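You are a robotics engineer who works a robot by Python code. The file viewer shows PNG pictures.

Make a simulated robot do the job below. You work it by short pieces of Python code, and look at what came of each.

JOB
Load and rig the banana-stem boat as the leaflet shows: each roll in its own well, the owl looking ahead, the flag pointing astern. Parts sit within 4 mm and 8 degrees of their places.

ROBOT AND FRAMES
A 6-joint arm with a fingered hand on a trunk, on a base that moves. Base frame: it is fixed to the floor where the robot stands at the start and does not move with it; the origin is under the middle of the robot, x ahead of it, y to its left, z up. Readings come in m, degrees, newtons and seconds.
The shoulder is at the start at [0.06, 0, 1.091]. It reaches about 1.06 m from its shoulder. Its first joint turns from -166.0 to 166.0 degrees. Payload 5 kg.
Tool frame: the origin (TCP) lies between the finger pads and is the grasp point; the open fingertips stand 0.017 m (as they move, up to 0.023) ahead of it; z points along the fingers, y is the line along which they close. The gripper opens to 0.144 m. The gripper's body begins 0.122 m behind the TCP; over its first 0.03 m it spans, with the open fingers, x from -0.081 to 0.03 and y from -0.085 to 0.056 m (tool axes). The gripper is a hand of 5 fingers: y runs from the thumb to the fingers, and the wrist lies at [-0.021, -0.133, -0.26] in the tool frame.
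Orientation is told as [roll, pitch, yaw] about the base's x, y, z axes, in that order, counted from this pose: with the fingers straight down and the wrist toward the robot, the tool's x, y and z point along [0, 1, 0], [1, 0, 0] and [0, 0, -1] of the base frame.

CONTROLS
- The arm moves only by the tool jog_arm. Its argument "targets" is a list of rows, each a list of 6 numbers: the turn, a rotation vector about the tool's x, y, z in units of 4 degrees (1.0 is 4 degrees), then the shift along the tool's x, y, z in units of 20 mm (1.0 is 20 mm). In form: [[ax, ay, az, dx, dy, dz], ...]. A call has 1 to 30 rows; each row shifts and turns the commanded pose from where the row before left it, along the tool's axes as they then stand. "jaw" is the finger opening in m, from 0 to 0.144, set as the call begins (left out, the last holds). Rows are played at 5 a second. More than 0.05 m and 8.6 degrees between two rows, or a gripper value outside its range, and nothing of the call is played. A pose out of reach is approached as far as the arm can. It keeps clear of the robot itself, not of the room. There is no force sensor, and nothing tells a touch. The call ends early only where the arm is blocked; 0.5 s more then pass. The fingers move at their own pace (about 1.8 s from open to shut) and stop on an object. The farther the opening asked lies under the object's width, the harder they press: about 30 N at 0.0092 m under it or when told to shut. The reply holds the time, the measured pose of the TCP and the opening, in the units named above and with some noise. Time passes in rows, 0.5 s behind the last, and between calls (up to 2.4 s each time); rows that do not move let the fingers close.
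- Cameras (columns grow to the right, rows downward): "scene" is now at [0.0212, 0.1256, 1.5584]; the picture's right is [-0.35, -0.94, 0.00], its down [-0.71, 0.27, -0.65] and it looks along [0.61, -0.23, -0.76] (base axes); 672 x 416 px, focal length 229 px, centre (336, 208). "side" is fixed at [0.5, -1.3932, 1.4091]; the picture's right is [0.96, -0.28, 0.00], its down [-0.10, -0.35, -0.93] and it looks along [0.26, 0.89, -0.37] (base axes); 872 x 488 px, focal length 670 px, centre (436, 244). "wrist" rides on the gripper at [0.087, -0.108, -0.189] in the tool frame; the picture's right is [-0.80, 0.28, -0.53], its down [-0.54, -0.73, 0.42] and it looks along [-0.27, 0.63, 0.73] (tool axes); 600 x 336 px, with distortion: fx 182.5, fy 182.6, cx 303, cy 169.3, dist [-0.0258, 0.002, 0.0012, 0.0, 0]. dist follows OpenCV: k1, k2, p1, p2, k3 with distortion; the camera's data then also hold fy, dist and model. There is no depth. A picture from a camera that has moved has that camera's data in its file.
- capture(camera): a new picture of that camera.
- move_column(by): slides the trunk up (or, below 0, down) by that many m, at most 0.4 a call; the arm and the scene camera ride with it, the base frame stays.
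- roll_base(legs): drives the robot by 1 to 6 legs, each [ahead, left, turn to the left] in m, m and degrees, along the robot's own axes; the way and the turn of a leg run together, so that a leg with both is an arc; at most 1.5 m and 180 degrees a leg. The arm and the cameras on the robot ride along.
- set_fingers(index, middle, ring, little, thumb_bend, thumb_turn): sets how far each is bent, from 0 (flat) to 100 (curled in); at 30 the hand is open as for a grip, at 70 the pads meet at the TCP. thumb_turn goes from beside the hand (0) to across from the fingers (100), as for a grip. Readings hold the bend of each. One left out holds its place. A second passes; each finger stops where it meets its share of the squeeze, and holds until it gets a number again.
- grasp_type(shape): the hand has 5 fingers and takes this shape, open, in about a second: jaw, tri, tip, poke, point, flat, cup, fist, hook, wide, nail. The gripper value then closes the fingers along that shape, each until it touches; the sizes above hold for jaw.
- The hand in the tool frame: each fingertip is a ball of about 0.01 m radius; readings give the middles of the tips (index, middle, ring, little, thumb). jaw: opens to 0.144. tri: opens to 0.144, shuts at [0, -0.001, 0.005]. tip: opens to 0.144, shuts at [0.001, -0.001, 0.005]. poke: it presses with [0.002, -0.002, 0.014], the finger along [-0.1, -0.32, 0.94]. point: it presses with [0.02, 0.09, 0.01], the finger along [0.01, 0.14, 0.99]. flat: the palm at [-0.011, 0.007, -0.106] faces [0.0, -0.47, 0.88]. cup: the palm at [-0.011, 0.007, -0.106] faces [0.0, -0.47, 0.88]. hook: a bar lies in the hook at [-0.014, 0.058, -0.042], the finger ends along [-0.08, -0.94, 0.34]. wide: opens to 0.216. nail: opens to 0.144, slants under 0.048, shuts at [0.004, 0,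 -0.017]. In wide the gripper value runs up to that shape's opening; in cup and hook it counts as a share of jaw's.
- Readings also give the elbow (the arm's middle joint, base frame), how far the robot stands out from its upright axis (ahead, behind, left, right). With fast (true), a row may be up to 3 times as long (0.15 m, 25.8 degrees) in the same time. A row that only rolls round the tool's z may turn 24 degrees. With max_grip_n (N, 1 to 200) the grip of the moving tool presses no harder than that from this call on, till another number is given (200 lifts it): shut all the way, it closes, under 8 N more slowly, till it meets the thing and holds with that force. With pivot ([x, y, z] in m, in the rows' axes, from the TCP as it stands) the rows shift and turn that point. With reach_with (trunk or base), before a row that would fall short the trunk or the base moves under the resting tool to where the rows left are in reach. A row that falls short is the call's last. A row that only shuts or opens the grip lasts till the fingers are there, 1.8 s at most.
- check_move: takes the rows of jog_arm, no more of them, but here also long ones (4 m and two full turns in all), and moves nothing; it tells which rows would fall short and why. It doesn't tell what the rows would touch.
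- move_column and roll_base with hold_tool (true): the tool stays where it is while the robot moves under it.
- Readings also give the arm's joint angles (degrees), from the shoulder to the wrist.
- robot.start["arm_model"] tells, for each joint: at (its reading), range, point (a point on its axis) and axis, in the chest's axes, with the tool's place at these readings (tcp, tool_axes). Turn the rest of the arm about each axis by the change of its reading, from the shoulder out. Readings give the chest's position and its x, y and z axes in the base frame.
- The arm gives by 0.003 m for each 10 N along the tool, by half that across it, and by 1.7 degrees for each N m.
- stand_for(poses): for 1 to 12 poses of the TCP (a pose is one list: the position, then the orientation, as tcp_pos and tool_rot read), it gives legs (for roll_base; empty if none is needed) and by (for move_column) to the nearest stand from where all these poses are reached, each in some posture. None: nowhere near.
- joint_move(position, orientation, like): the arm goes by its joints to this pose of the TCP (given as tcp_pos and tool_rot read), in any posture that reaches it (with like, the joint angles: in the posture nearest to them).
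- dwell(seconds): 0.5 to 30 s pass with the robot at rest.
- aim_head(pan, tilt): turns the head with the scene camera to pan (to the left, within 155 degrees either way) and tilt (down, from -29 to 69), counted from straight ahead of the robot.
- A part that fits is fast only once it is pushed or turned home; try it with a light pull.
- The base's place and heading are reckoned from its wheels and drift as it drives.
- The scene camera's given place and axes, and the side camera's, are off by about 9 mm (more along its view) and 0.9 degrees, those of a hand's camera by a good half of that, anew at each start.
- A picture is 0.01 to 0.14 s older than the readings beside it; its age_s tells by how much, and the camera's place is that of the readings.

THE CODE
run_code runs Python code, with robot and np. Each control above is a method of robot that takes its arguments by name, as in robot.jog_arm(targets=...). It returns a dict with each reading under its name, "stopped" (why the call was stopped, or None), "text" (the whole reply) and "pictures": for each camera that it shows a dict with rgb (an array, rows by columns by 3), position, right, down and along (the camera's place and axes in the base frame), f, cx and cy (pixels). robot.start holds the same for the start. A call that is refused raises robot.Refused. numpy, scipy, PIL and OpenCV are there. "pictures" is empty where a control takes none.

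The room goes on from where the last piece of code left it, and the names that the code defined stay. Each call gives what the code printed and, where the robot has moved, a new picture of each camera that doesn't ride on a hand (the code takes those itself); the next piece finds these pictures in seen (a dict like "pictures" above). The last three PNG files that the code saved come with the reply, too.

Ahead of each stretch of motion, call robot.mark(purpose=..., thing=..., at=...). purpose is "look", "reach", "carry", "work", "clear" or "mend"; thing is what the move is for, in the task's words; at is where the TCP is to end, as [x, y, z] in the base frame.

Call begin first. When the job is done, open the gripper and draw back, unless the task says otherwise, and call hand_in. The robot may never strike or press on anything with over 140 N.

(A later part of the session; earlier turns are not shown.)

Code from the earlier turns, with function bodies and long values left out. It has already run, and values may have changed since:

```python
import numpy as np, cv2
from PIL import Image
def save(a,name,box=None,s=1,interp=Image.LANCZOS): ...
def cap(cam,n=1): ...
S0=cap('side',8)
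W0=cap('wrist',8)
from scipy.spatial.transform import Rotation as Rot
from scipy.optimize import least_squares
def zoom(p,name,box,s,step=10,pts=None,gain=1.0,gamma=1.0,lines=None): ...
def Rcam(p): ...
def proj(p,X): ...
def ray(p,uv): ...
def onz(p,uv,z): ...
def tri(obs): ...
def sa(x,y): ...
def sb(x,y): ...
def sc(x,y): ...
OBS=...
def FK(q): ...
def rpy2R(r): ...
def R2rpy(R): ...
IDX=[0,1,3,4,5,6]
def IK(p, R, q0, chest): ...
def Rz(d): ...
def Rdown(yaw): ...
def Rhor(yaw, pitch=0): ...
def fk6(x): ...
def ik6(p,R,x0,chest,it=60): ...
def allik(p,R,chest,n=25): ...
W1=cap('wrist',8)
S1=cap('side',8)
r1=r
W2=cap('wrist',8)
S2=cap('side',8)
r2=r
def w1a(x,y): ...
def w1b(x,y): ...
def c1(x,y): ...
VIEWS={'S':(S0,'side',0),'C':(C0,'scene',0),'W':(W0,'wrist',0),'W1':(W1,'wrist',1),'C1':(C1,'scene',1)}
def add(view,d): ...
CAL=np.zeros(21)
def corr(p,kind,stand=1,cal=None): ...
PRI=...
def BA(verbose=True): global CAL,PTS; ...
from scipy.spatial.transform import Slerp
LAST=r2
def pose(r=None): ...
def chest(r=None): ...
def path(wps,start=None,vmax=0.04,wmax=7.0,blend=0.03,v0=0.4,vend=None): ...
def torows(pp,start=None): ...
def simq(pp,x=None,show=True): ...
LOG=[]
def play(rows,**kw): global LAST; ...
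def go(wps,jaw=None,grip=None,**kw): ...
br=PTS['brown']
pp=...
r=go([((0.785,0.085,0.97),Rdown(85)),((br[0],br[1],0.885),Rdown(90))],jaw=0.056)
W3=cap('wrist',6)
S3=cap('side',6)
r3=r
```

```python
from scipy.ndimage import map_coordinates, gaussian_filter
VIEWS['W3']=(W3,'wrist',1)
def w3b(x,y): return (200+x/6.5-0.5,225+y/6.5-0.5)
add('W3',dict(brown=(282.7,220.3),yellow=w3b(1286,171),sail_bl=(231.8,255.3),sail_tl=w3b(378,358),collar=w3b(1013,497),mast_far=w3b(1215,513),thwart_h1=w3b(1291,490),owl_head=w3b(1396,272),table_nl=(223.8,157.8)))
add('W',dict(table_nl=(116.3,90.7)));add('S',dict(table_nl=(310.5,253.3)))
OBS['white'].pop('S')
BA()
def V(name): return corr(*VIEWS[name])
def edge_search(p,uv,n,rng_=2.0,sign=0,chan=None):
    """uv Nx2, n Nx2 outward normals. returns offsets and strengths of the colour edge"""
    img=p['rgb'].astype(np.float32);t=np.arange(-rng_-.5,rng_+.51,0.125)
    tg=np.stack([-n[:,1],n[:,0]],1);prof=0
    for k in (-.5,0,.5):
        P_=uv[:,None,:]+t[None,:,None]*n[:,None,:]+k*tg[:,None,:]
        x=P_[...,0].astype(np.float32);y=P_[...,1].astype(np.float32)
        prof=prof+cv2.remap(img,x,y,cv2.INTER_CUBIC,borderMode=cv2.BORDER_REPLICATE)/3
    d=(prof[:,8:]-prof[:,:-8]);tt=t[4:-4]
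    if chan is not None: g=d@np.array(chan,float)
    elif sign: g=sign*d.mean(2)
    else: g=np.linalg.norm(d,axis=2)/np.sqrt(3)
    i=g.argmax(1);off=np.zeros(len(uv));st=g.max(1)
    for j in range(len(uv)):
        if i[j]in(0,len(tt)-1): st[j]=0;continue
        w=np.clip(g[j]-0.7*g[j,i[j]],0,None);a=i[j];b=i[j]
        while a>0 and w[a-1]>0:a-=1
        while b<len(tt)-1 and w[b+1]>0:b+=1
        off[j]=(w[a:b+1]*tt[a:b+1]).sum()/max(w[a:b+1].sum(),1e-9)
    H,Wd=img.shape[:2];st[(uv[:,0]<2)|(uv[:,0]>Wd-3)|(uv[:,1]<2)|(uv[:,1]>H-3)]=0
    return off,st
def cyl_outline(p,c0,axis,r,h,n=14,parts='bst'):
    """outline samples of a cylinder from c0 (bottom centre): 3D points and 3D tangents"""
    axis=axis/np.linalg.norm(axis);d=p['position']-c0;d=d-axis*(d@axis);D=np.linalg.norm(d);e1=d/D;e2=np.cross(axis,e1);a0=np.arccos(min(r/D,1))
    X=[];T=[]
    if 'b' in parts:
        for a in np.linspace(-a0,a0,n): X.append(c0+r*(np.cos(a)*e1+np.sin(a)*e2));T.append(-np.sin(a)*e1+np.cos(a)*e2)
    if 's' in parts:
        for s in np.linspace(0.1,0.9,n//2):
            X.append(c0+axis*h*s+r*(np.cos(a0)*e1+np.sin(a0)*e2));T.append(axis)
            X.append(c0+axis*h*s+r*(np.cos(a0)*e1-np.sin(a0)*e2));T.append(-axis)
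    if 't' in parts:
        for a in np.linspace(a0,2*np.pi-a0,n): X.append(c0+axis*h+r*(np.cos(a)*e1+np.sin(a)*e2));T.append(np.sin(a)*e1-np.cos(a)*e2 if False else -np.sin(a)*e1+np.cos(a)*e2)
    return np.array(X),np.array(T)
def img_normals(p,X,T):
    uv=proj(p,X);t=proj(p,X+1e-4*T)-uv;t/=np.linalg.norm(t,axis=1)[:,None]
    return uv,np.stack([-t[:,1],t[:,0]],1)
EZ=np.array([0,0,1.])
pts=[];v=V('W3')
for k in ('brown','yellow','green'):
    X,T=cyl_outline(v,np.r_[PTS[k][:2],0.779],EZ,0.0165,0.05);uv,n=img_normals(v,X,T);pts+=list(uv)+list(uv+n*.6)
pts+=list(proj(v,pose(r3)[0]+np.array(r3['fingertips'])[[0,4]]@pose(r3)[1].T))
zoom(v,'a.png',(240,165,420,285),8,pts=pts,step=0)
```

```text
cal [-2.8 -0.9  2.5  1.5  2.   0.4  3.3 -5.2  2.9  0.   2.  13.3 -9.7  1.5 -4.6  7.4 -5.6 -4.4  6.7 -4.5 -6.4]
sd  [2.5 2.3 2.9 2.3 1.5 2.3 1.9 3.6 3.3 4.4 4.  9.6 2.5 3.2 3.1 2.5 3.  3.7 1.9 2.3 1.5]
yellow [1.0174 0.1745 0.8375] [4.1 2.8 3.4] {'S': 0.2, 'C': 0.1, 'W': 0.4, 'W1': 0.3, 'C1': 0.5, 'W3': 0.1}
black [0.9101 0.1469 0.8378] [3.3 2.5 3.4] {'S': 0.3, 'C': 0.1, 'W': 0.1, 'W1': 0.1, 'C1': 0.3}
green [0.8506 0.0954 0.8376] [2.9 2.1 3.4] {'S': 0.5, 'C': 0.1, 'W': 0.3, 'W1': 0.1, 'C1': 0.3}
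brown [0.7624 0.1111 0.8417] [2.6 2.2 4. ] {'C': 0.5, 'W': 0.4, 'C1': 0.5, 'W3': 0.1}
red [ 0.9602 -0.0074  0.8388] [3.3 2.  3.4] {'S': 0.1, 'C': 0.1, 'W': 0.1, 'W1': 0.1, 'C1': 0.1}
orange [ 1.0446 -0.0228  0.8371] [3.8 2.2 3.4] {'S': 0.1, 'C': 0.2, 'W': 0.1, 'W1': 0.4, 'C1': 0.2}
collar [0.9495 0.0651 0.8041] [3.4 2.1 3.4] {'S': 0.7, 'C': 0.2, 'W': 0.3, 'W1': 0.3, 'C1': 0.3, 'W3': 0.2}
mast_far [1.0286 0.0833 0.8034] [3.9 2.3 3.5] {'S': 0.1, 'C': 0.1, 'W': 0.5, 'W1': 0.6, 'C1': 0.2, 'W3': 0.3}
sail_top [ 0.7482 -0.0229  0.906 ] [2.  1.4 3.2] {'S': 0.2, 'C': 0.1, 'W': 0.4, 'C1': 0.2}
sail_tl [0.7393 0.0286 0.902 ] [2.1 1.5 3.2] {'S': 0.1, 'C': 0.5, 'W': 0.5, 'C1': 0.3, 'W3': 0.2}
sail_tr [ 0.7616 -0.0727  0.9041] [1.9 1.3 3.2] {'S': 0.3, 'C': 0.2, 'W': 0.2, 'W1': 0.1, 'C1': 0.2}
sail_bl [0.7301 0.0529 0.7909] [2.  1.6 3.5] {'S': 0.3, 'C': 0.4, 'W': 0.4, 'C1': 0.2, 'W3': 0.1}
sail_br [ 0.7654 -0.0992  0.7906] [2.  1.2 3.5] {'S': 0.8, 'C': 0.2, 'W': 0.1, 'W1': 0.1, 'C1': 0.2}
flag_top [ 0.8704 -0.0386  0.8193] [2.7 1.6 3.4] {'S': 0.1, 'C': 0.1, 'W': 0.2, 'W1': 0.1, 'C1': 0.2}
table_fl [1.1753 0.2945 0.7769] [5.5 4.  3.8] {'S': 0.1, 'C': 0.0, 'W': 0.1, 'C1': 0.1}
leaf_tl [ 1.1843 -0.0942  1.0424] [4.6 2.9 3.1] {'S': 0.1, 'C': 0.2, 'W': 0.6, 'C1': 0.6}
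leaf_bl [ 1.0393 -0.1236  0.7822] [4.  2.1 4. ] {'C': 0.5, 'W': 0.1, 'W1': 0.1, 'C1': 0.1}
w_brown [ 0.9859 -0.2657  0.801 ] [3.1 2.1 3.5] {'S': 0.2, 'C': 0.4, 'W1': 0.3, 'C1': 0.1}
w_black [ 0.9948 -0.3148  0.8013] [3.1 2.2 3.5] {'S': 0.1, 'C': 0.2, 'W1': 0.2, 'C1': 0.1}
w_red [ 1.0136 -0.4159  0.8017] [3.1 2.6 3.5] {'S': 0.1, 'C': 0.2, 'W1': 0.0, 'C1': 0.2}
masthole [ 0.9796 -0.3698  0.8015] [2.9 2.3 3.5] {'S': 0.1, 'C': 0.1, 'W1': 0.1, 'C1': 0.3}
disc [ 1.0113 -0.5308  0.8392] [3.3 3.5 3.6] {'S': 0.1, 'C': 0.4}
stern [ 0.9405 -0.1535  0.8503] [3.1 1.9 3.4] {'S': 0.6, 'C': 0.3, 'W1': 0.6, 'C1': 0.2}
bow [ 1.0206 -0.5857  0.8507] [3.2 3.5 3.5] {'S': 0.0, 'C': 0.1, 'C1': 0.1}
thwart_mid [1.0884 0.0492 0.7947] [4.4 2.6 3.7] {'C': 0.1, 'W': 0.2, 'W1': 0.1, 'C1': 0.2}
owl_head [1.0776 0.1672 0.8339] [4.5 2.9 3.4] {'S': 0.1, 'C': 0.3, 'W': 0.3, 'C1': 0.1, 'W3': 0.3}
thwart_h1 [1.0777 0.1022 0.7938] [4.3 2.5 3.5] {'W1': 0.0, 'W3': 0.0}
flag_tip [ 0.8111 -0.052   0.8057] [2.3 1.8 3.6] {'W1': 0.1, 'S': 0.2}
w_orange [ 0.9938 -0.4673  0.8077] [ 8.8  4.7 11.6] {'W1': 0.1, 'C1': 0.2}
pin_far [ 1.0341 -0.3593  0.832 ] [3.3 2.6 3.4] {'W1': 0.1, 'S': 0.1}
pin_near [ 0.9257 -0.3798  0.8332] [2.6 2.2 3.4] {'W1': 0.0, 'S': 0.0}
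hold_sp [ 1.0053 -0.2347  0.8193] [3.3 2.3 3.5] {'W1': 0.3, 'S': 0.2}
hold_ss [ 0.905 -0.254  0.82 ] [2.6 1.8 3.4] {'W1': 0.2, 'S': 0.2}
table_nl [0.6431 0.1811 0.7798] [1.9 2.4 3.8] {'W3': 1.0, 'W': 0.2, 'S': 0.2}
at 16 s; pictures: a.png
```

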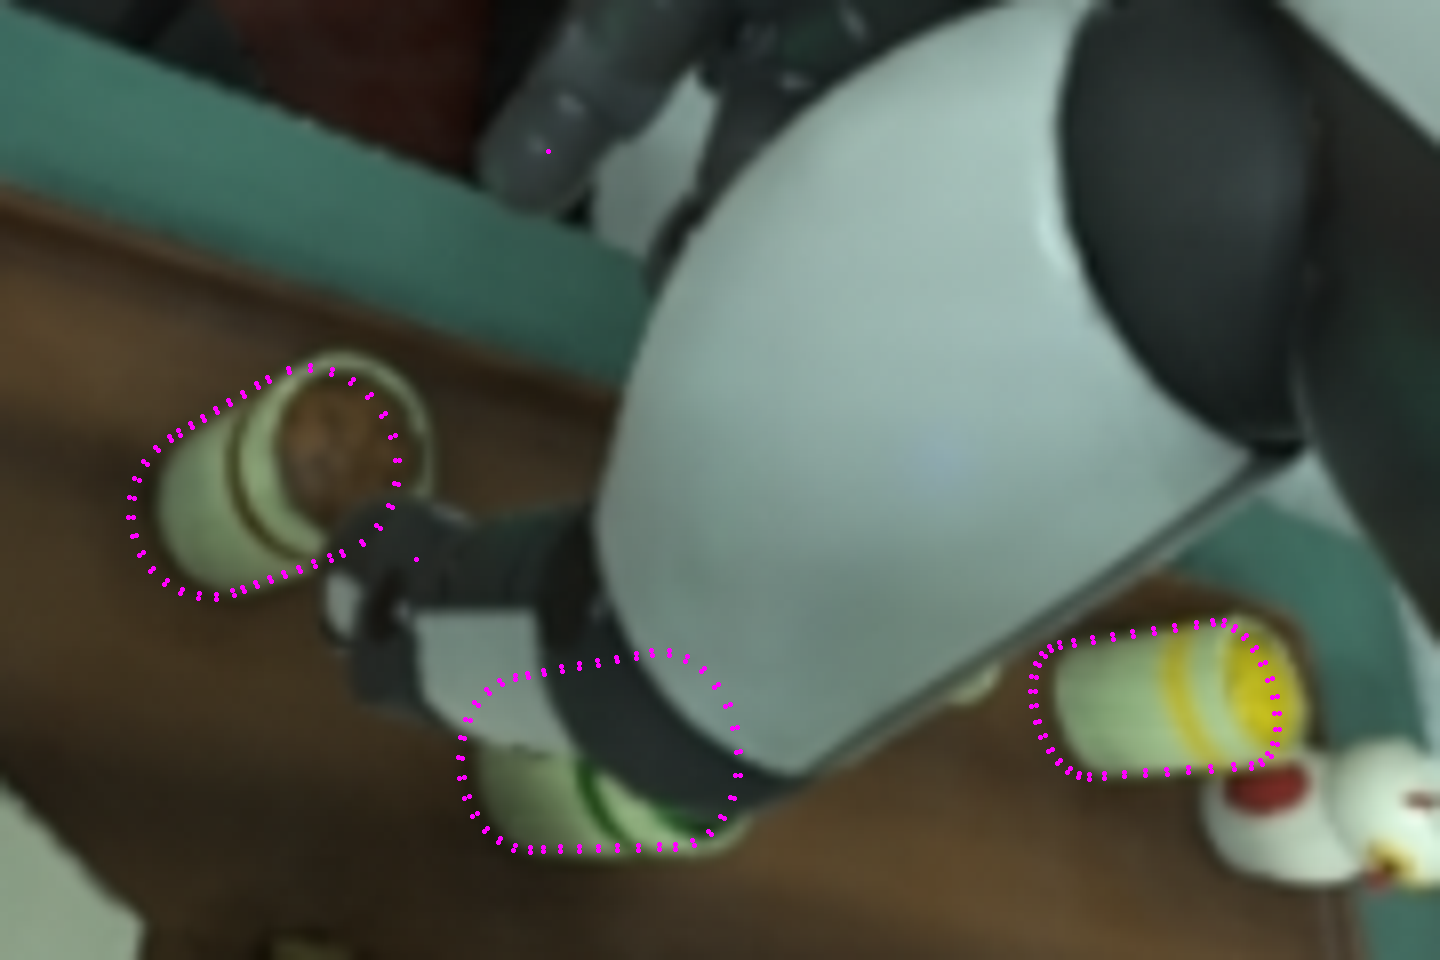

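```python
def ball_outline(p,c,r,n=24):
    d=c-p['position'];D=np.linalg.norm(d);d/=D;e1=np.cross(d,[0.1,0.2,1]);e1/=np.linalg.norm(e1);e2=np.cross(d,e1);a=np.linspace(0,2*np.pi,n)
    return proj(p,c+r*(np.cos(a)[:,None]*e1+np.sin(a)[:,None]*e2))
def tips(r):
    p,R=pose(r);return p+np.array(r['fingertips'])@R.T
def hcat(ims,name):
    W_=sum(i.width for i in ims);H_=max(i.height for i in ims);o=Image.new('RGB',(W_,H_));x=0
    for i in ims:o.paste(i,(x,0));x+=i.width
    o.save(name)
def around(v,X,hw,s,name='t.png',step=5,**kw):
    u=proj(v,X)[0].round().astype(int);return zoom(v,name,(int(u[0]-hw),int(u[1]-hw),int(u[0]+hw),int(u[1]+hw)),s,step=step,**kw)
ims=[]
for p,rr,i in ((W2,r2,0),(W2,r2,4),(W3,r3,0)):
    v=corr(p,'wrist');c=tips(rr)[i];ims.append(around(v,c,20,13,lines=[ball_outline(v,c,0.01)],gamma=0.6))
hcat(ims,'a.png');ims=[]
for p,rr,i in ((S2,r2,0),(S2,r2,4),(S3,r3,4)):
    v=corr(p,'side');c=tips(rr)[i];ims.append(around(v,c,20,13,lines=[ball_outline(v,c,0.01)],gamma=0.6))
hcat(ims,'b.png')
ims=[]
for p,rr,i in ((S0,robot.start,0),(S0,robot.start,4),(S1,r1,4)):
    v=corr(p,'side') if rr is r1 else corr(p,'side',cal=np.r_[CAL[:18],0,0,0]);c=tips(rr)[i];ims.append(around(v,c,20,13,lines=[ball_outline(v,c,0.01)],gamma=0.6))
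hcat(ims,'c.png')
```

```text
at 16 s; pictures: b.png, t.png, c.png
```

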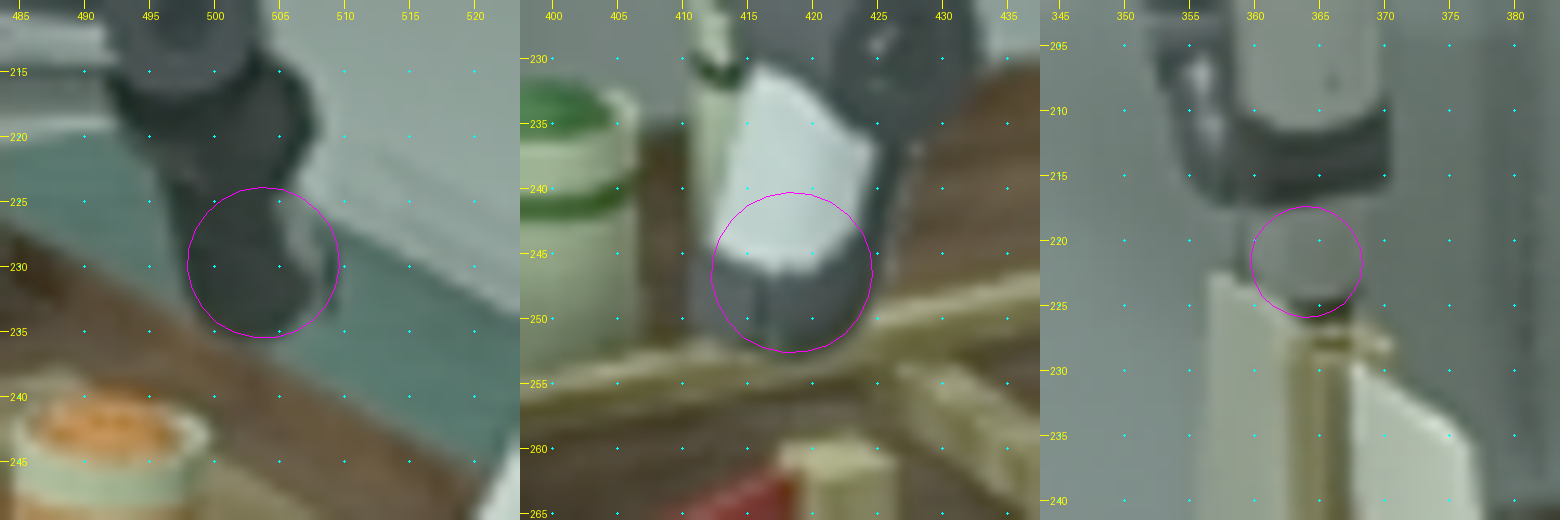

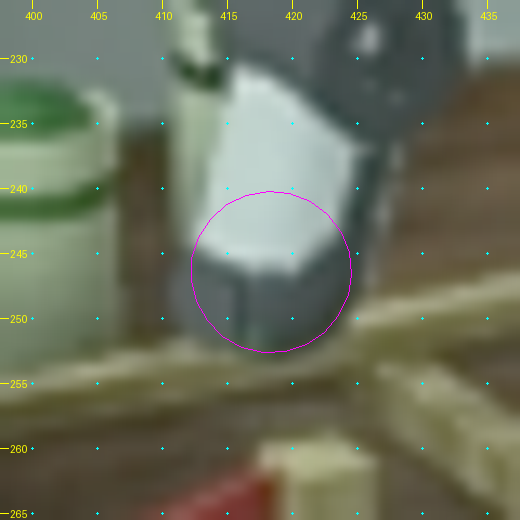

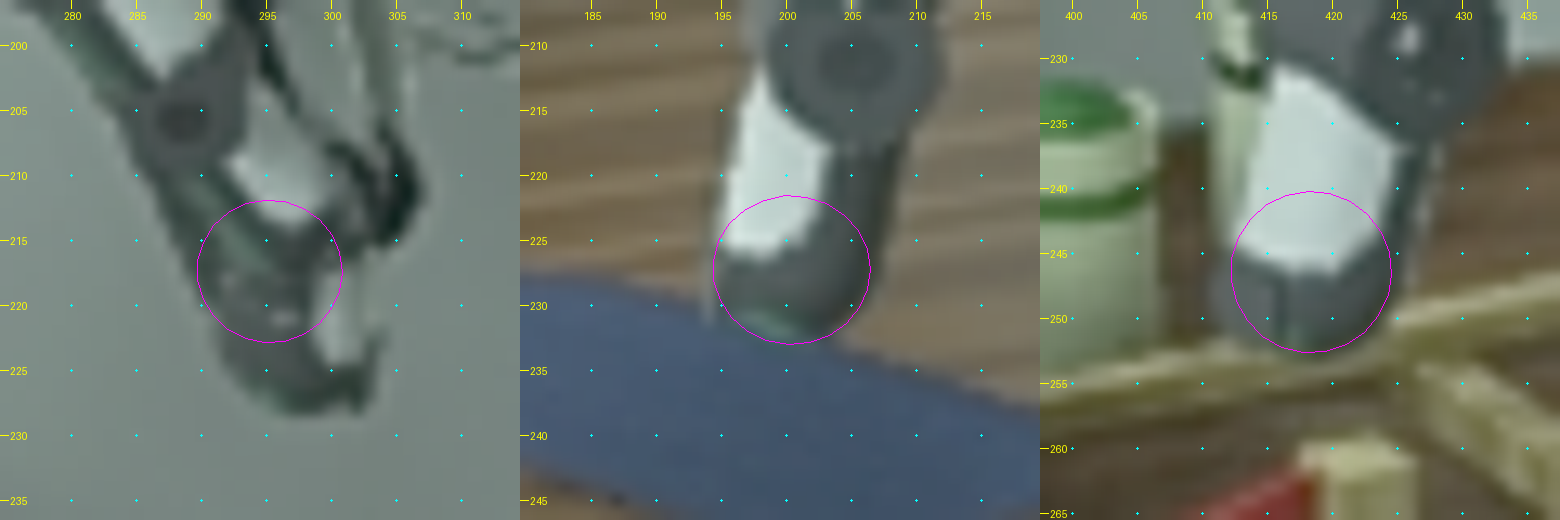

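```python
import io
def around(v,X,hw,s,step=5,**kw):
    u=proj(v,X)[0].round().astype(int)
    class N(io.BytesIO): name='x.png'
    return zoom(v,N(),(int(u[0]-hw),int(u[1]-hw),int(u[0]+hw),int(u[1]+hw)),s,step=step,**kw)
ims=[]
for p,rr,i in ((W2,r2,0),(W2,r2,4),(W3,r3,0)):
    v=corr(p,'wrist');c=tips(rr)[i];ims.append(around(v,c,20,13,lines=[ball_outline(v,c,0.01)],gamma=0.6));print(proj(v,c))
hcat(ims,'a.png')
for p,rr in ((W0,robot.start),(W1,r1),(W2,r2),(W3,r3)):
    t,R=pose(rr);print(R.T@(p['position']-t),np.degrees(Rot.from_matrix(R.T@Rcam(p)).as_rotvec()))
    ch=chest(rr);a,b,_,_=fk6(np.array(rr['joint angles'])[IDX]);Rc=np.array(rr['chest axes']).T;t=Rc@a+ch[0];R=Rc@b
    print('   fk',R.T@(p['position']-t),np.degrees(Rot.from_matrix(R.T@Rcam(p)).as_rotvec()))
```

```text
[[315.8136 161.7587]]
[[275.6991 278.6162]]
[[308.0819 183.4415]]
[ 0.0874 -0.1081 -0.1881] [-34.962   45.7072 142.2278]
   fk [ 0.0861 -0.1084 -0.1877] [-35.0136  45.876  142.1616]
[ 0.0866 -0.1077 -0.1886] [-34.9456  45.8917 142.3139]
   fk [ 0.0876 -0.1082 -0.189 ] [-35.0079  45.8293 142.2803]
[ 0.0866 -0.1075 -0.1885] [-34.8833  45.7997 142.2487]
   fk [ 0.0874 -0.1082 -0.1888] [-34.9784  45.7716 142.1372]
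[ 0.0895 -0.1099 -0.1886] [-35.1231  45.6811 142.3467]
   fk [ 0.0881 -0.1083 -0.1885] [-34.9262  45.7564 142.2858]
at 16 s; pictures: a.png
```

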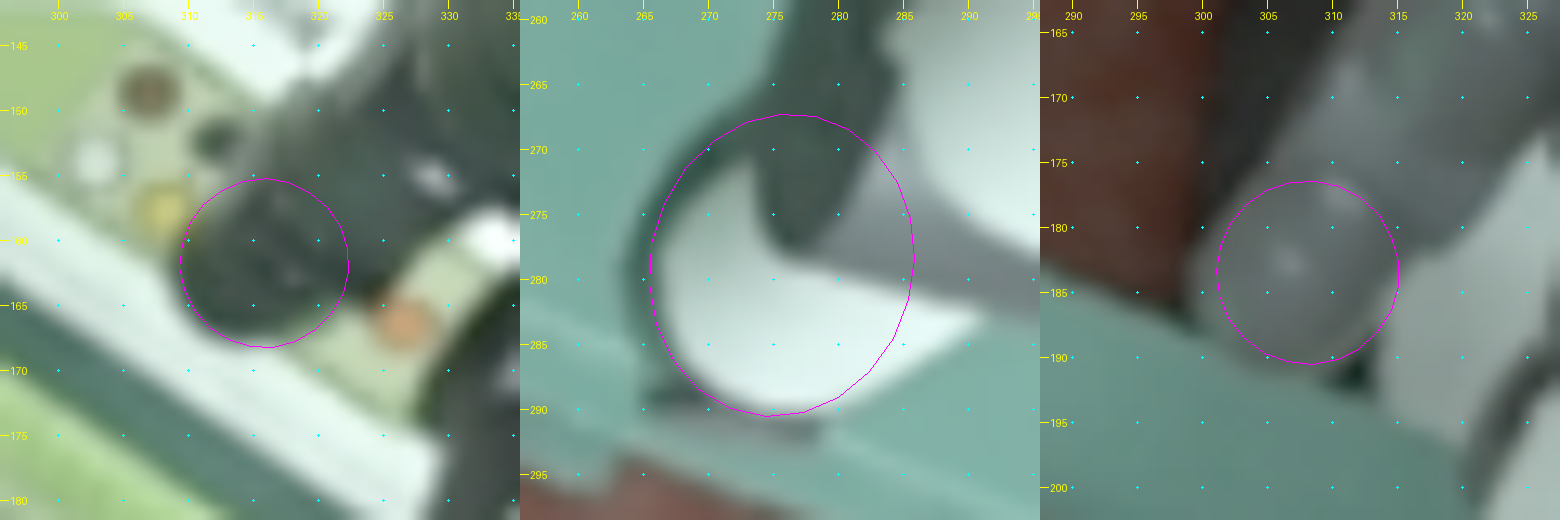

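```python
MS=[]
def addmount(p,rr):
    t,R=np.array(rr['tcp_pos']),rpy2R(rr['tool_rot']);MS.append(np.r_[R.T@(p['position']-t),Rot.from_matrix(R.T@Rcam(p)).as_rotvec()])
    a,b,_,_=fk6(np.array(rr['joint angles'])[IDX]);Rc=np.array(rr['chest axes']).T;t=Rc@a+np.array(rr['chest position']);R=Rc@b
    MS.append(np.r_[R.T@(p['position']-t),Rot.from_matrix(R.T@Rcam(p)).as_rotvec()])
for p,rr in ((W0,robot.start),(W1,r1),(W2,r2),(W3,r3)): addmount(p,rr)
MT=np.array([0.0872,-0.1081,-0.1886]);MR=Rot.from_rotvec(np.mean(MS,0)[3:]).as_matrix()
def toolpose(p):
    R=Rcam(p)@MR.T;return p['position']-R@MT,R
def tipsw(p,rr):
    t,R=toolpose(p);return t+np.array(rr['fingertips'])@R.T
print(toolpose(W3)[0],R2rpy(toolpose(W3)[1]))
KNOWN=[ # (picture, kind, stand of picture, 3D point, stand of point, uv, sigma)
 (W2,'wrist',tipsw(W2,r2)[0],1,(315.0,161.2),.7),(W2,'wrist',tipsw(W2,r2)[4],1,(274.4,278.6),1.0),(W3,'wrist',tipsw(W3,r3)[0],1,(306.6,184.0),.7),
 (S2,'side',tipsw(W2,r2)[0],1,(503.2,230.0),.5),(S2,'side',tipsw(W2,r2)[4],1,(417.7,246.6),.5),(S0,'side',tipsw(W0,robot.start)[4],0,(200.1,227.5),.5),(S3,'side',tipsw(W3,r3)[4],1,(363.9,222.0),.6)]
SAMEZ=[['yellow','black','green','red','orange','brown'],['w_brown','w_black','w_red','masthole','w_orange'],['table_fl','table_nl'],['sail_bl','sail_br'],['sail_tl','sail_tr'],['pin_far','pin_near'],['hold_sp','hold_ss']]
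def BA(verbose=True):
    global CAL,PTS
    names=[k for k,o in OBS.items() if len(o)>=2]
    VV={k:corr(*v) for k,v in VIEWS.items()}
    X0=np.array([tri([(VV[c],uv) for c,uv in OBS[k].items()])[0] for k in names])
    idx={v:[i for i,k in enumerate(names) if v in OBS[k]] for v in VIEWS}
    uv={v:np.array([OBS[names[i]][v] for i in idx[v]]) for v in VIEWS}
    def f(x):
        cal=x[:21];X=x[21:].reshape(-1,3);res=[cal/PRI]
        for v,(p,kind,st) in VIEWS.items():
            if idx[v]: res.append(((proj(corr(p,kind,st,cal),X[idx[v]])-uv[v])/0.3).ravel())
        for p,kind,Xk,st,u,sg in KNOWN:
            c=cal if st==1 else np.r_[cal[:18],0,0,0]
            res.append((proj(corr(p,kind,1,c),Xk)[0]-u)/sg)
        for g in SAMEZ:
            z=np.array([X[names.index(k),2] for k in g if k in names]);res.append((z-z.mean())/0.0007)
        return np.concatenate(res)
    s=least_squares(f,np.r_[CAL,X0.ravel()],loss='soft_l1',x_scale=0.001)
    CAL=s.x[:21];PTS=dict(zip(names,s.x[21:].reshape(-1,3)))
    cov=np.linalg.inv(s.jac.T@s.jac);sd=np.sqrt(np.diag(cov))
    print('cal',(CAL*1000).round(1));print('sd ',(sd[:21]*1000).round(1))
    if verbose:
        VV={k:corr(*v) for k,v in VIEWS.items()}
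        for i,k in enumerate(names): print(k,PTS[k],(sd[21+3*i:24+3*i]*1000).round(1),max(np.abs(proj(VV[c],PTS[k])[0]-uv_).max().round(1).item() for c,uv_ in OBS[k].items()))
        print([(proj(corr(p,kind,1,CAL if st==1 else np.r_[CAL[:18],0,0,0]),Xk)[0]-u).round(1) for p,kind,Xk,st,u,sg in KNOWN])
BA()
def fit_cyl(views,c0,r,h,free=(0,1,2,3,4),axis=None,parts='bst',minst=12,it=4,rng0=2.5,pri=None,sign=0,mask=None):
    """params: x,y,z,r,h,tiltx,tilty"""
    x=np.r_[c0,r,h,0,0] if axis is None else np.r_[c0,r,h,axis[0]/axis[2],axis[1]/axis[2]];x0=x.copy();free=list(free)
    pri=np.array([.01,.01,.01,.003,.01,.1,.1]) if pri is None else np.array(pri)
    def outl(v,x): return cyl_outline(v,x[:3],np.array([x[5],x[6],1.]),x[3],x[4],n=20,parts=parts)
    for k in range(it):
        M=[]
        for j,v in enumerate(views):
            uv,n=img_normals(v,*outl(v,x));off,st=edge_search(v,uv,n,rng_=rng0 if k<2 else 1.25,sign=sign);ok=st>minst
            if mask is not None: ok&=mask(j,uv)
            M.append((uv+off[:,None]*n,n,ok))
        def f(y):
            xx=x.copy();xx[free]=y
            return np.concatenate([(((proj(v,outl(v,xx)[0])-m)*n).sum(1)[ok])/0.25 for v,(m,n,ok) in zip(views,M)]+[(y-x0[free])/pri[free]])
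        s=least_squares(f,x[free],loss='cauchy',x_scale=0.001);x[free]=s.x
    return x,np.median(np.abs(s.fun))*.25,[m[2].sum() for m in M]
for k,vs in dict(brown=['W3','W','C1'],yellow=['W3','W','W1','S'],black=['W','W1','S'],green=['W','W1','S'],red=['W','W1','S'],orange=['W','W1','S']).items():
    print(k,fit_cyl([V(n) for n in vs],np.r_[PTS[k][:2],PTS[k][2]-0.051],0.0165,0.05))
```

```text
[0.7631 0.1209 0.886 ] [ 0.1258  0.1506 90.067 ]
cal [-1.6 -0.6  2.9  2.6  2.1  0.1  4.4 -5.9  2.   3.1  3.4  9.2 -8.5  0.9 -4.2  8.  -5.4 -5.9  5.7 -3.9 -6.4]
sd  [1.5 1.7 1.2 0.8 0.6 0.8 1.6 2.4 1.6 3.  1.9 3.5 2.2 2.5 1.6 2.4 2.2 1.8 0.9 1.1 1.4]
yellow [1.0185 0.1752 0.8381] [1.6 1.3 1.2] 0.5
black [0.9111 0.1476 0.8381] [1.2 1.2 1.2] 0.3
green [0.8514 0.0959 0.838 ] [1.  1.1 1.2] 0.4
brown [0.7647 0.1131 0.8384] [0.9 0.9 1.3] 1.0
red [ 0.9616 -0.0067  0.8387] [1.2 1.  1.2] 0.2
orange [ 1.0458 -0.0226  0.8378] [1.4 1.2 1.2] 0.4
collar [0.9507 0.0656 0.8044] [1.2 1.  1.3] 0.7
mast_far [1.0299 0.0839 0.8037] [1.4 1.1 1.3] 0.6
sail_top [ 0.7488 -0.0226  0.9062] [0.9 0.9 1.1] 0.5
sail_tl [0.74   0.0289 0.9029] [0.7 0.6 1.1] 0.6
sail_tr [ 0.7623 -0.0723  0.9039] [0.6 0.7 1.1] 0.4
sail_bl [0.731  0.0535 0.7907] [0.7 0.7 1.2] 0.4
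sail_br [ 0.7661 -0.0991  0.7905] [0.7 0.7 1.1] 0.9
flag_top [ 0.8714 -0.0383  0.8194] [0.9 0.9 1.2] 0.2
table_fl [1.1763 0.2952 0.7783] [2.3 2.1 1.6] 0.2
leaf_tl [ 1.186  -0.0941  1.0434] [1.7 1.7 1.1] 0.6
leaf_bl [ 1.0408 -0.1235  0.7824] [2.1 1.2 2.2] 0.5
w_brown [ 0.9872 -0.2661  0.8012] [1.2 1.1 1.1] 0.4
w_black [ 0.9963 -0.3152  0.8013] [1.1 1.  1.1] 0.3
w_red [ 1.0153 -0.4166  0.8014] [1.1 1.  1.1] 0.2
masthole [ 0.9812 -0.3704  0.8013] [1. 1. 1.] 0.3
disc [ 1.0129 -0.5321  0.8392] [1.5 1.9 1.5] 0.4
stern [ 0.9417 -0.1536  0.8504] [1.4 1.2 1.4] 0.6
bow [ 1.0224 -0.587   0.8506] [1.4 1.4 1.2] 0.1
thwart_mid [1.09   0.0497 0.7951] [2.  1.5 1.8] 0.2
owl_head [1.0789 0.168  0.8345] [1.8 1.5 1.4] 0.4
thwart_h1 [1.0792 0.1029 0.794 ] [1.7 1.2 1.4] 0.0
flag_tip [ 0.812  -0.0518  0.8057] [0.9 1.4 1.5] 0.2
w_orange [ 0.9999 -0.4703  0.8013] [1.5 1.2 1.2] 0.2
pin_far [ 1.0356 -0.36    0.8323] [1.2 1.1 1.1] 0.2
pin_near [ 0.9272 -0.3803  0.8329] [0.9 0.9 1. ] 0.1
hold_sp [ 1.0066 -0.2351  0.8196] [1.3 1.4 1.2] 0.3
hold_ss [ 0.9063 -0.2542  0.8198] [0.9 1.  1.1] 0.2
table_nl [0.6436 0.1826 0.779 ] [0.8 1.1 1.5] 1.0
[array([0.2, 0.6]), array([ 0.7, -0.4]), array([-0.7,  0.2]), array([ 0.1, -0. ]), array([ 0.5, -0.1]), array([-0.1, -0.2]), array([-0.7,  0.2])]
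brown (array([0.7656, 0.1126, 0.7884, 0.0169, 0.0518, 0.    , 0.    ]), np.float64(0.1238590566772568), [np.int64(49), np.int64(60), np.int64(57)])
yellow (array([1.0186, 0.1751, 0.787 , 0.0169, 0.0508, 0.    , 0.    ]), np.float64(0.131254097089867), [np.int64(59), np.int64(59), np.int64(48), np.int64(48)])
black (array([0.911 , 0.1469, 0.788 , 0.0169, 0.0471, 0.    , 0.    ]), np.float64(0.18869330638830978), [np.int64(48), np.int64(57), np.int64(56)])
green (array([0.8514, 0.0946, 0.7887, 0.0171, 0.0504, 0.    , 0.    ]), np.float64(0.1576510915710137), [np.int64(38), np.int64(54), np.int64(44)])
red (array([ 0.9614, -0.0072,  0.7874,  0.0169,  0.0517,  0.    ,  0.    ]), np.float64(0.12559343704757714), [np.int64(49), np.int64(55), np.int64(55)])
orange (array([ 1.046 , -0.0228,  0.7869,  0.0169,  0.0513,  0.    ,  0.    ]), np.float64(0.14687922231240758), [np.int64(57), np.int64(58), np.int64(45)])
at 16 s; pictures: none, as the robot has not moved
```

```python
def circ(c,r,n=36):
    a=np.linspace(0,2*np.pi,n,endpoint=False);return c+r*np.stack([np.cos(a),np.sin(a),0*a],1),np.stack([-np.sin(a),np.cos(a),0*a],1)
def fit_circ(views,c,r,free=(0,1,2,3),sign=1,minst=8,it=4,mask=None):
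    x=np.r_[c,r];free=list(free)
    for k in range(it):
        M=[]
        for j,v in enumerate(views):
            uv,n=img_normals(v,*circ(x[:3],x[3]));off,st=edge_search(v,uv,n,rng_=2 if k<2 else 1.25,sign=sign);ok=st>minst
            if mask is not None: ok&=mask(v,circ(x[:3],x[3])[0])
            M.append((uv+off[:,None]*n,n,ok))
        def f(y):
            xx=x.copy();xx[free]=y
            return np.concatenate([(((proj(v,circ(xx[:3],xx[3])[0])-m)*n).sum(1)[ok])/0.25 for v,(m,n,ok) in zip(views,M)])
        s=least_squares(f,x[free],loss='cauchy',x_scale=0.001);x[free]=s.x
    return x,round(np.median(np.abs(s.fun))*.25,2),[int(m[2].sum()) for m in M]
O=PTS['masthole'].copy();bv=PTS['pin_far']-PTS['pin_near'];av=PTS['w_red']-PTS['w_brown'];print(np.degrees(np.arctan2(bv[1],bv[0])),np.degrees(np.arctan2(av[1],av[0]))+90)
BY=10.6
def B(a,b,z): return np.array([O[0]+a*np.sin(np.radians(BY))+b*np.cos(np.radians(BY)),O[1]-a*np.cos(np.radians(BY))+b*np.sin(np.radians(BY)),z])
def toB(X):
    d=np.array(X)-O;s,c=np.sin(np.radians(BY)),np.cos(np.radians(BY));return np.array([d[0]*s-d[1]*c,d[0]*c+d[1]*s,X[2]])
for k in ('w_brown','w_black','w_red','w_orange','pin_far','pin_near','hold_sp','hold_ss','disc','stern','bow'):print(k,toB(PTS[k]))
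def hullmask(v,X):
    ok=[]
    for x in X:
        d=v['position']-x;y=toB(x+d*(0.8205-x[2])/d[2]);ok.append(abs(y[1])<0.050 and abs(y[0])<0.127)
    return np.array(ok)
WAB=dict(brown=(-.101,.025),black=(-.051,.025),white=(-.101,-.025),yellow=(-.051,-.025),red=(.051,.025),green=(.051,-.025),orange=(.101,0))
for k,(a,b) in WAB.items():
    x,e,n=fit_circ([V('W1'),V('S'),corr(W2,'wrist')],B(a,b,O[2]),0.0175,mask=hullmask);print(k,toB(x[:3]),x[3].round(4),e,n)
v=V('S');zoom(v,'a.png',(460,280,600,375),11,lines=[proj(v,circ(B(a,b,O[2]),0.0175)[0]) for a,b in WAB.values()],step=0,gain=1.4)
```

```text
10.607103365398968 10.575816795381485
w_brown [-0.1014  0.0251  0.8012]
w_black [-0.0514  0.025   0.8013]
w_red [0.0517 0.0251 0.8014]
w_orange [0.1016 0.     0.8013]
pin_far [-0.0002  0.0554  0.8323]
pin_near [-0.0002 -0.0549  0.8329]
hold_sp [-0.1283  0.0499  0.8196]
hold_ss [-0.128  -0.0523  0.8198]
disc [0.1648 0.0015 0.8392]
stern [-0.2204  0.0011  0.8504]
bow [0.2205 0.0007 0.8506]
brown [-0.1015  0.0247  0.8011] 0.0171 0.11 [34, 35, 35]
black [-0.0516  0.0248  0.8012] 0.0168 0.11 [36, 36, 35]
white [-0.1013 -0.0253  0.8016] 0.0174 0.06 [28, 20, 28]
yellow [-0.0514 -0.0253  0.8013] 0.0172 0.08 [29, 21, 29]
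red [0.0521 0.025  0.8012] 0.017 0.06 [36, 35, 36]
green [ 0.0521 -0.025   0.8014] 0.0173 0.11 [31, 21, 30]
orange [ 0.1019 -0.0003  0.8016] 0.0169 0.07 [34, 17, 36]
at 16 s; pictures: a.png
```

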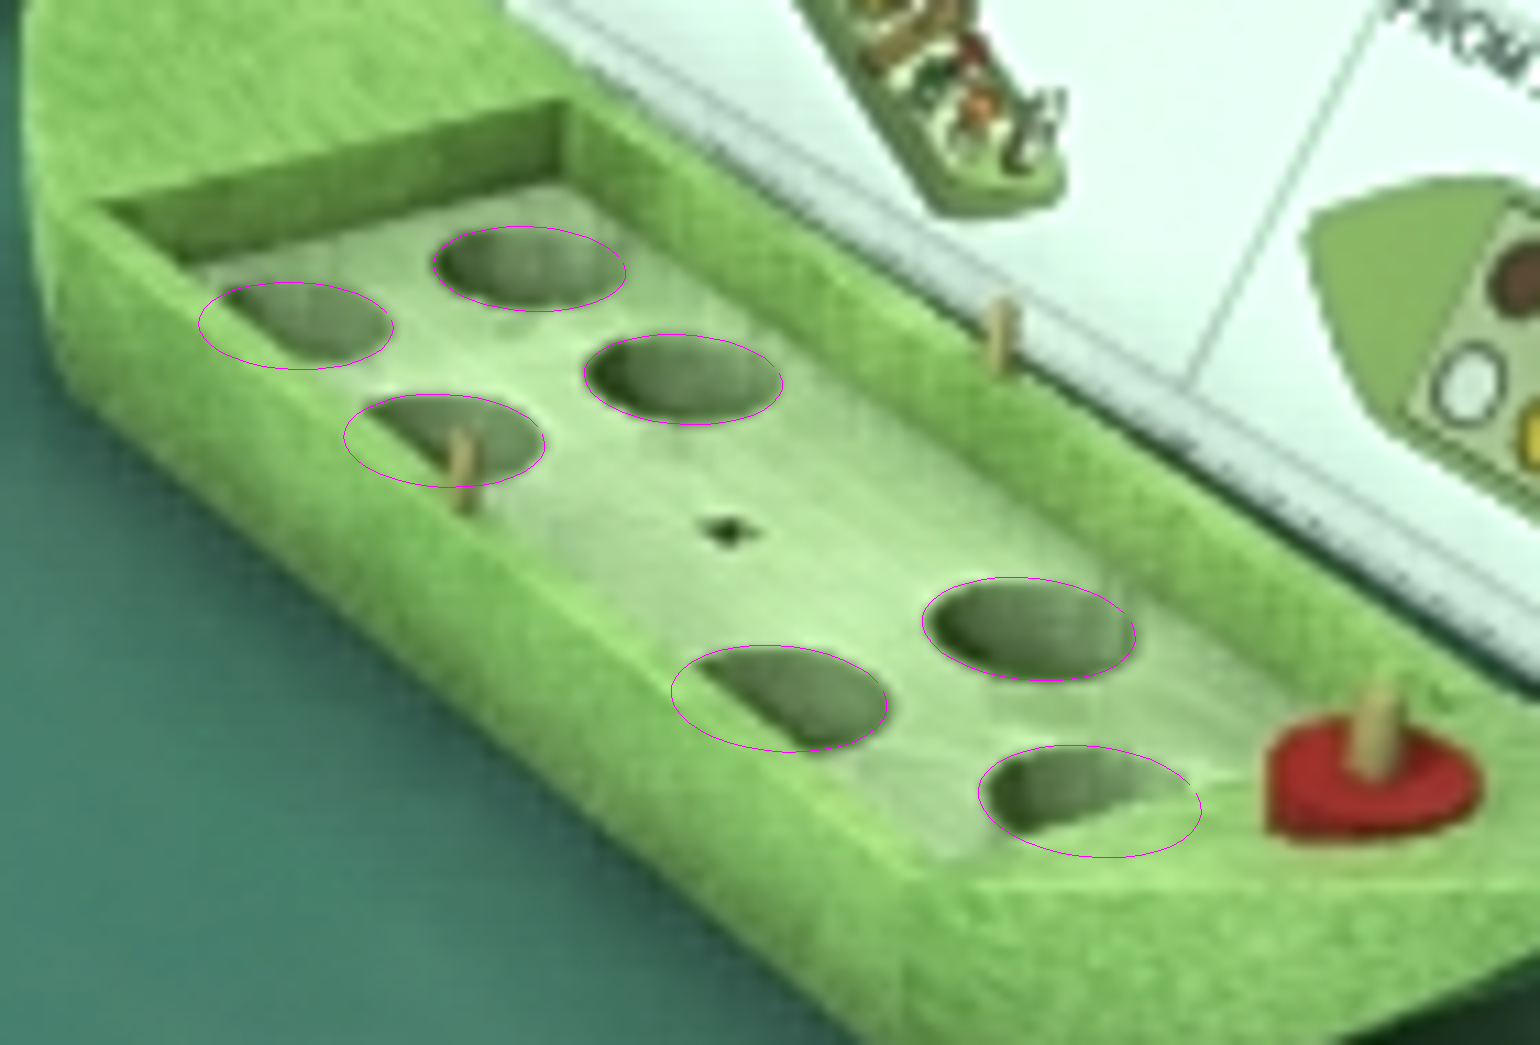

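```python
CUR=W3
def pose(r=None):
    if r is None: return toolpose(CUR)
    return np.array(r['tcp_pos'],float),rpy2R(r['tool_rot'])
def play(rows,**kw):
    global LAST,CUR
    r=robot.jog_arm(targets=rows,**kw);LAST=r;LOG.append(r)
    CUR=robot.capture(camera='wrist')['pictures']['wrist'];addmount(CUR,r);p,R=pose()
    print('t',r['t'],'tcp',p,'rot',R2rpy(R).round(2),'w',r['grip_width'],'stopped',r['stopped'],'q',r['joint angles'],'chest z',r['chest position'][2])
    return r
SHOT={}
def shot(name,n=5,scene=False):
    w=cap('wrist',n);s=cap('side',n);d=dict(w=w,s=s,r=LAST)
    if scene:d['c']=cap('scene',n)
    SHOT[name]=d;return corr(w,'wrist'),corr(s,'side')
Z0=[[0,0,0,0,0,0]]
ROLL=dict(brown=(0.7656,0.1126),yellow=(1.0186,0.1751),black=(0.911,0.1469),green=(0.8514,0.0946),red=(0.9614,-0.0072),orange=(1.046,-0.0228))
r=go([((0.7660,0.1130,0.868),Rdown(90)),((0.7660,0.1130,0.836),Rdown(90))],vmax=0.02,blend=0.01)
w,s=shot('br_pre')
x,e,n=fit_cyl([w],np.r_[ROLL['brown'],0.7876],0.017,0.0515,free=(0,1),parts='bs');print(x,e,n)
p,R=pose();print('roll in tool',R.T@(x[:3]-p),LAST['fingertips'])
around(w,x[:3]+[0,0,.03],45,12,pts=proj(w,cyl_outline(w,x[:3],EZ,x[3],x[4])[0]),step=10,gain=1.2).save('a.png')
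```

```text
t 16.9 tcp [0.7654 0.1138 0.8355] rot [ 0.24 -0.28 90.05] w 0.0553 stopped None q [-20.9, 27.4, 0.0, 112.9, 52.5, 40.8, -120.1] chest z 1.0902
[0.7666 0.114  0.7876 0.017  0.0515 0.     0.    ] 0.06814774496416433 [np.int64(38)]
roll in tool [-0.0014 -0.0001  0.0479] [[0.0004, 0.0382, 0.0071], [-0.0115, -0.0064, -0.067], [-0.0353, -0.0097, -0.0794], [-0.0516, -0.0122, -0.0885], [0.0009, -0.039, 0.0036]]
at 17 s; pictures: scene, side, a.png
```

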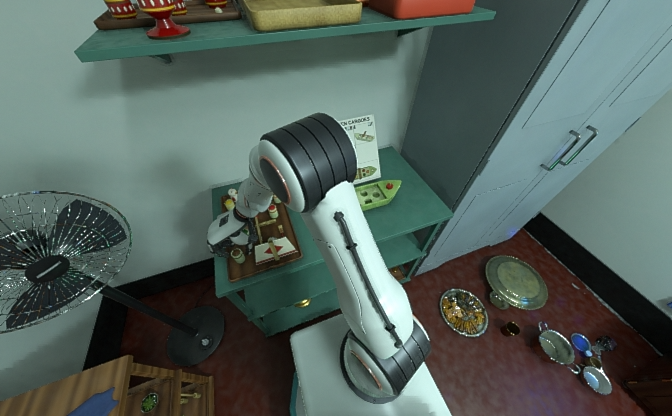

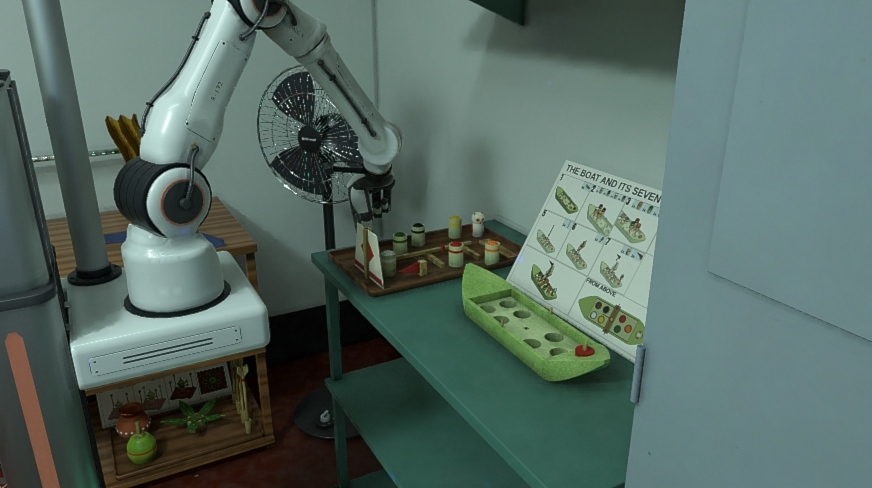

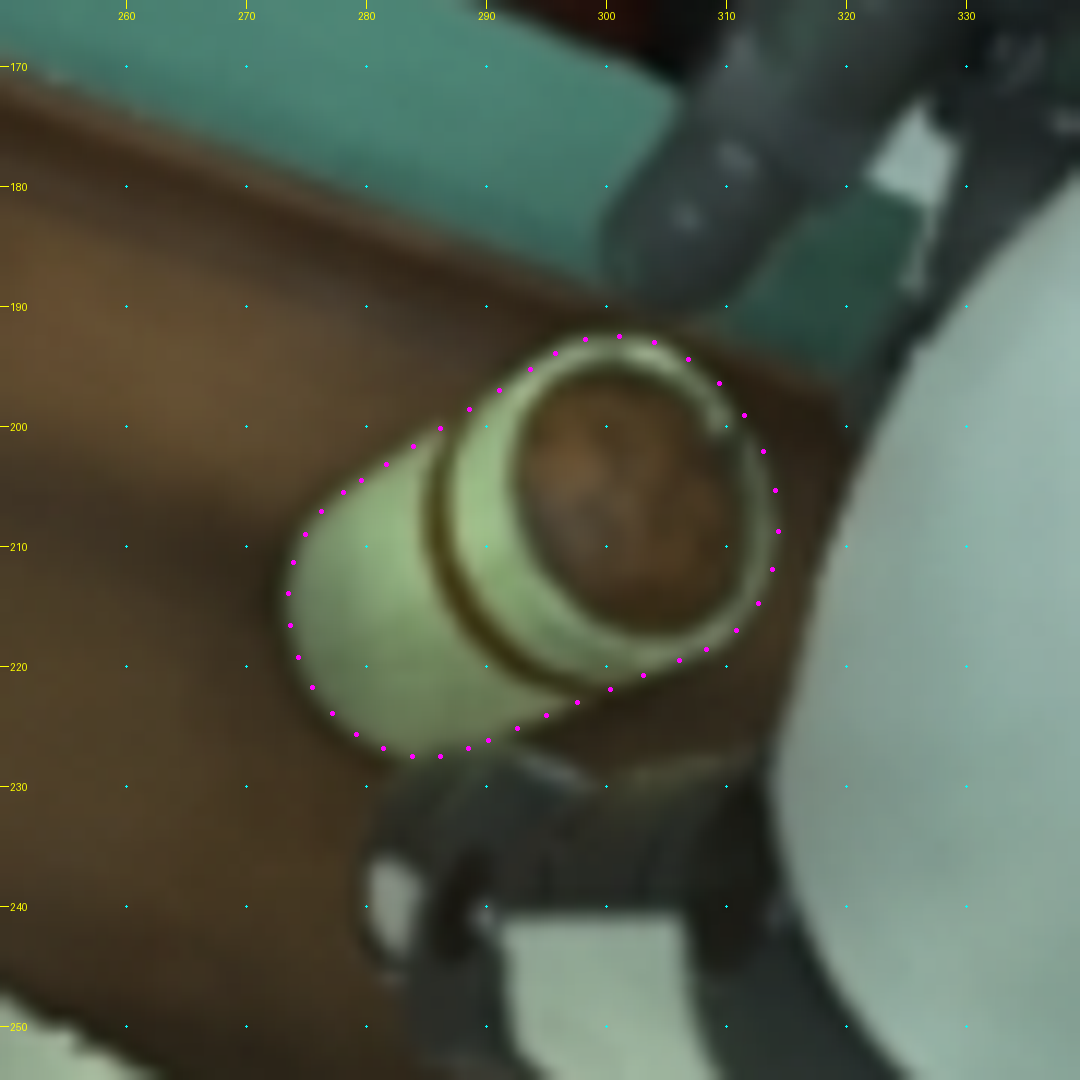

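```python
r=play(Z0,jaw=0.0,max_grip_n=15);print(r['fingertips'])
w,s=shot('br_grip')
x,e,n=fit_cyl([w],np.r_[x[:2],0.7876],0.017,0.0515,free=(0,1,5,6),parts='bst');print(x,e,n)
p,R=pose();print('roll in tool',R.T@(x[:3]-p))
around(w,x[:3]+[0,0,.03],45,12,pts=proj(w,cyl_outline(w,x[:3],np.r_[x[5:],1],x[3],x[4])[0]),step=10,gain=1.2).save('a.png')
```

```text
t 18.8 tcp [0.7659 0.1139 0.8352] rot [ 0.15 -0.34 90.03] w 0.029 stopped None q [-20.8, 27.4, 0.0, 112.9, 52.6, 40.7, -120.3] chest z 1.0901
[[0.0008, 0.0229, 0.0048], [-0.0119, -0.0049, -0.076], [-0.035, -0.0101, -0.0858], [-0.0513, -0.0105, -0.0952], [0.0003, -0.0265, 0.0035]]
[ 0.767   0.1127  0.7876  0.017   0.0515 -0.0023 -0.0059] 0.0790235552594345 [np.int64(45)]
roll in tool [-0.0012 -0.0014  0.0476]
at 19 s; pictures: scene, side, a.png
```

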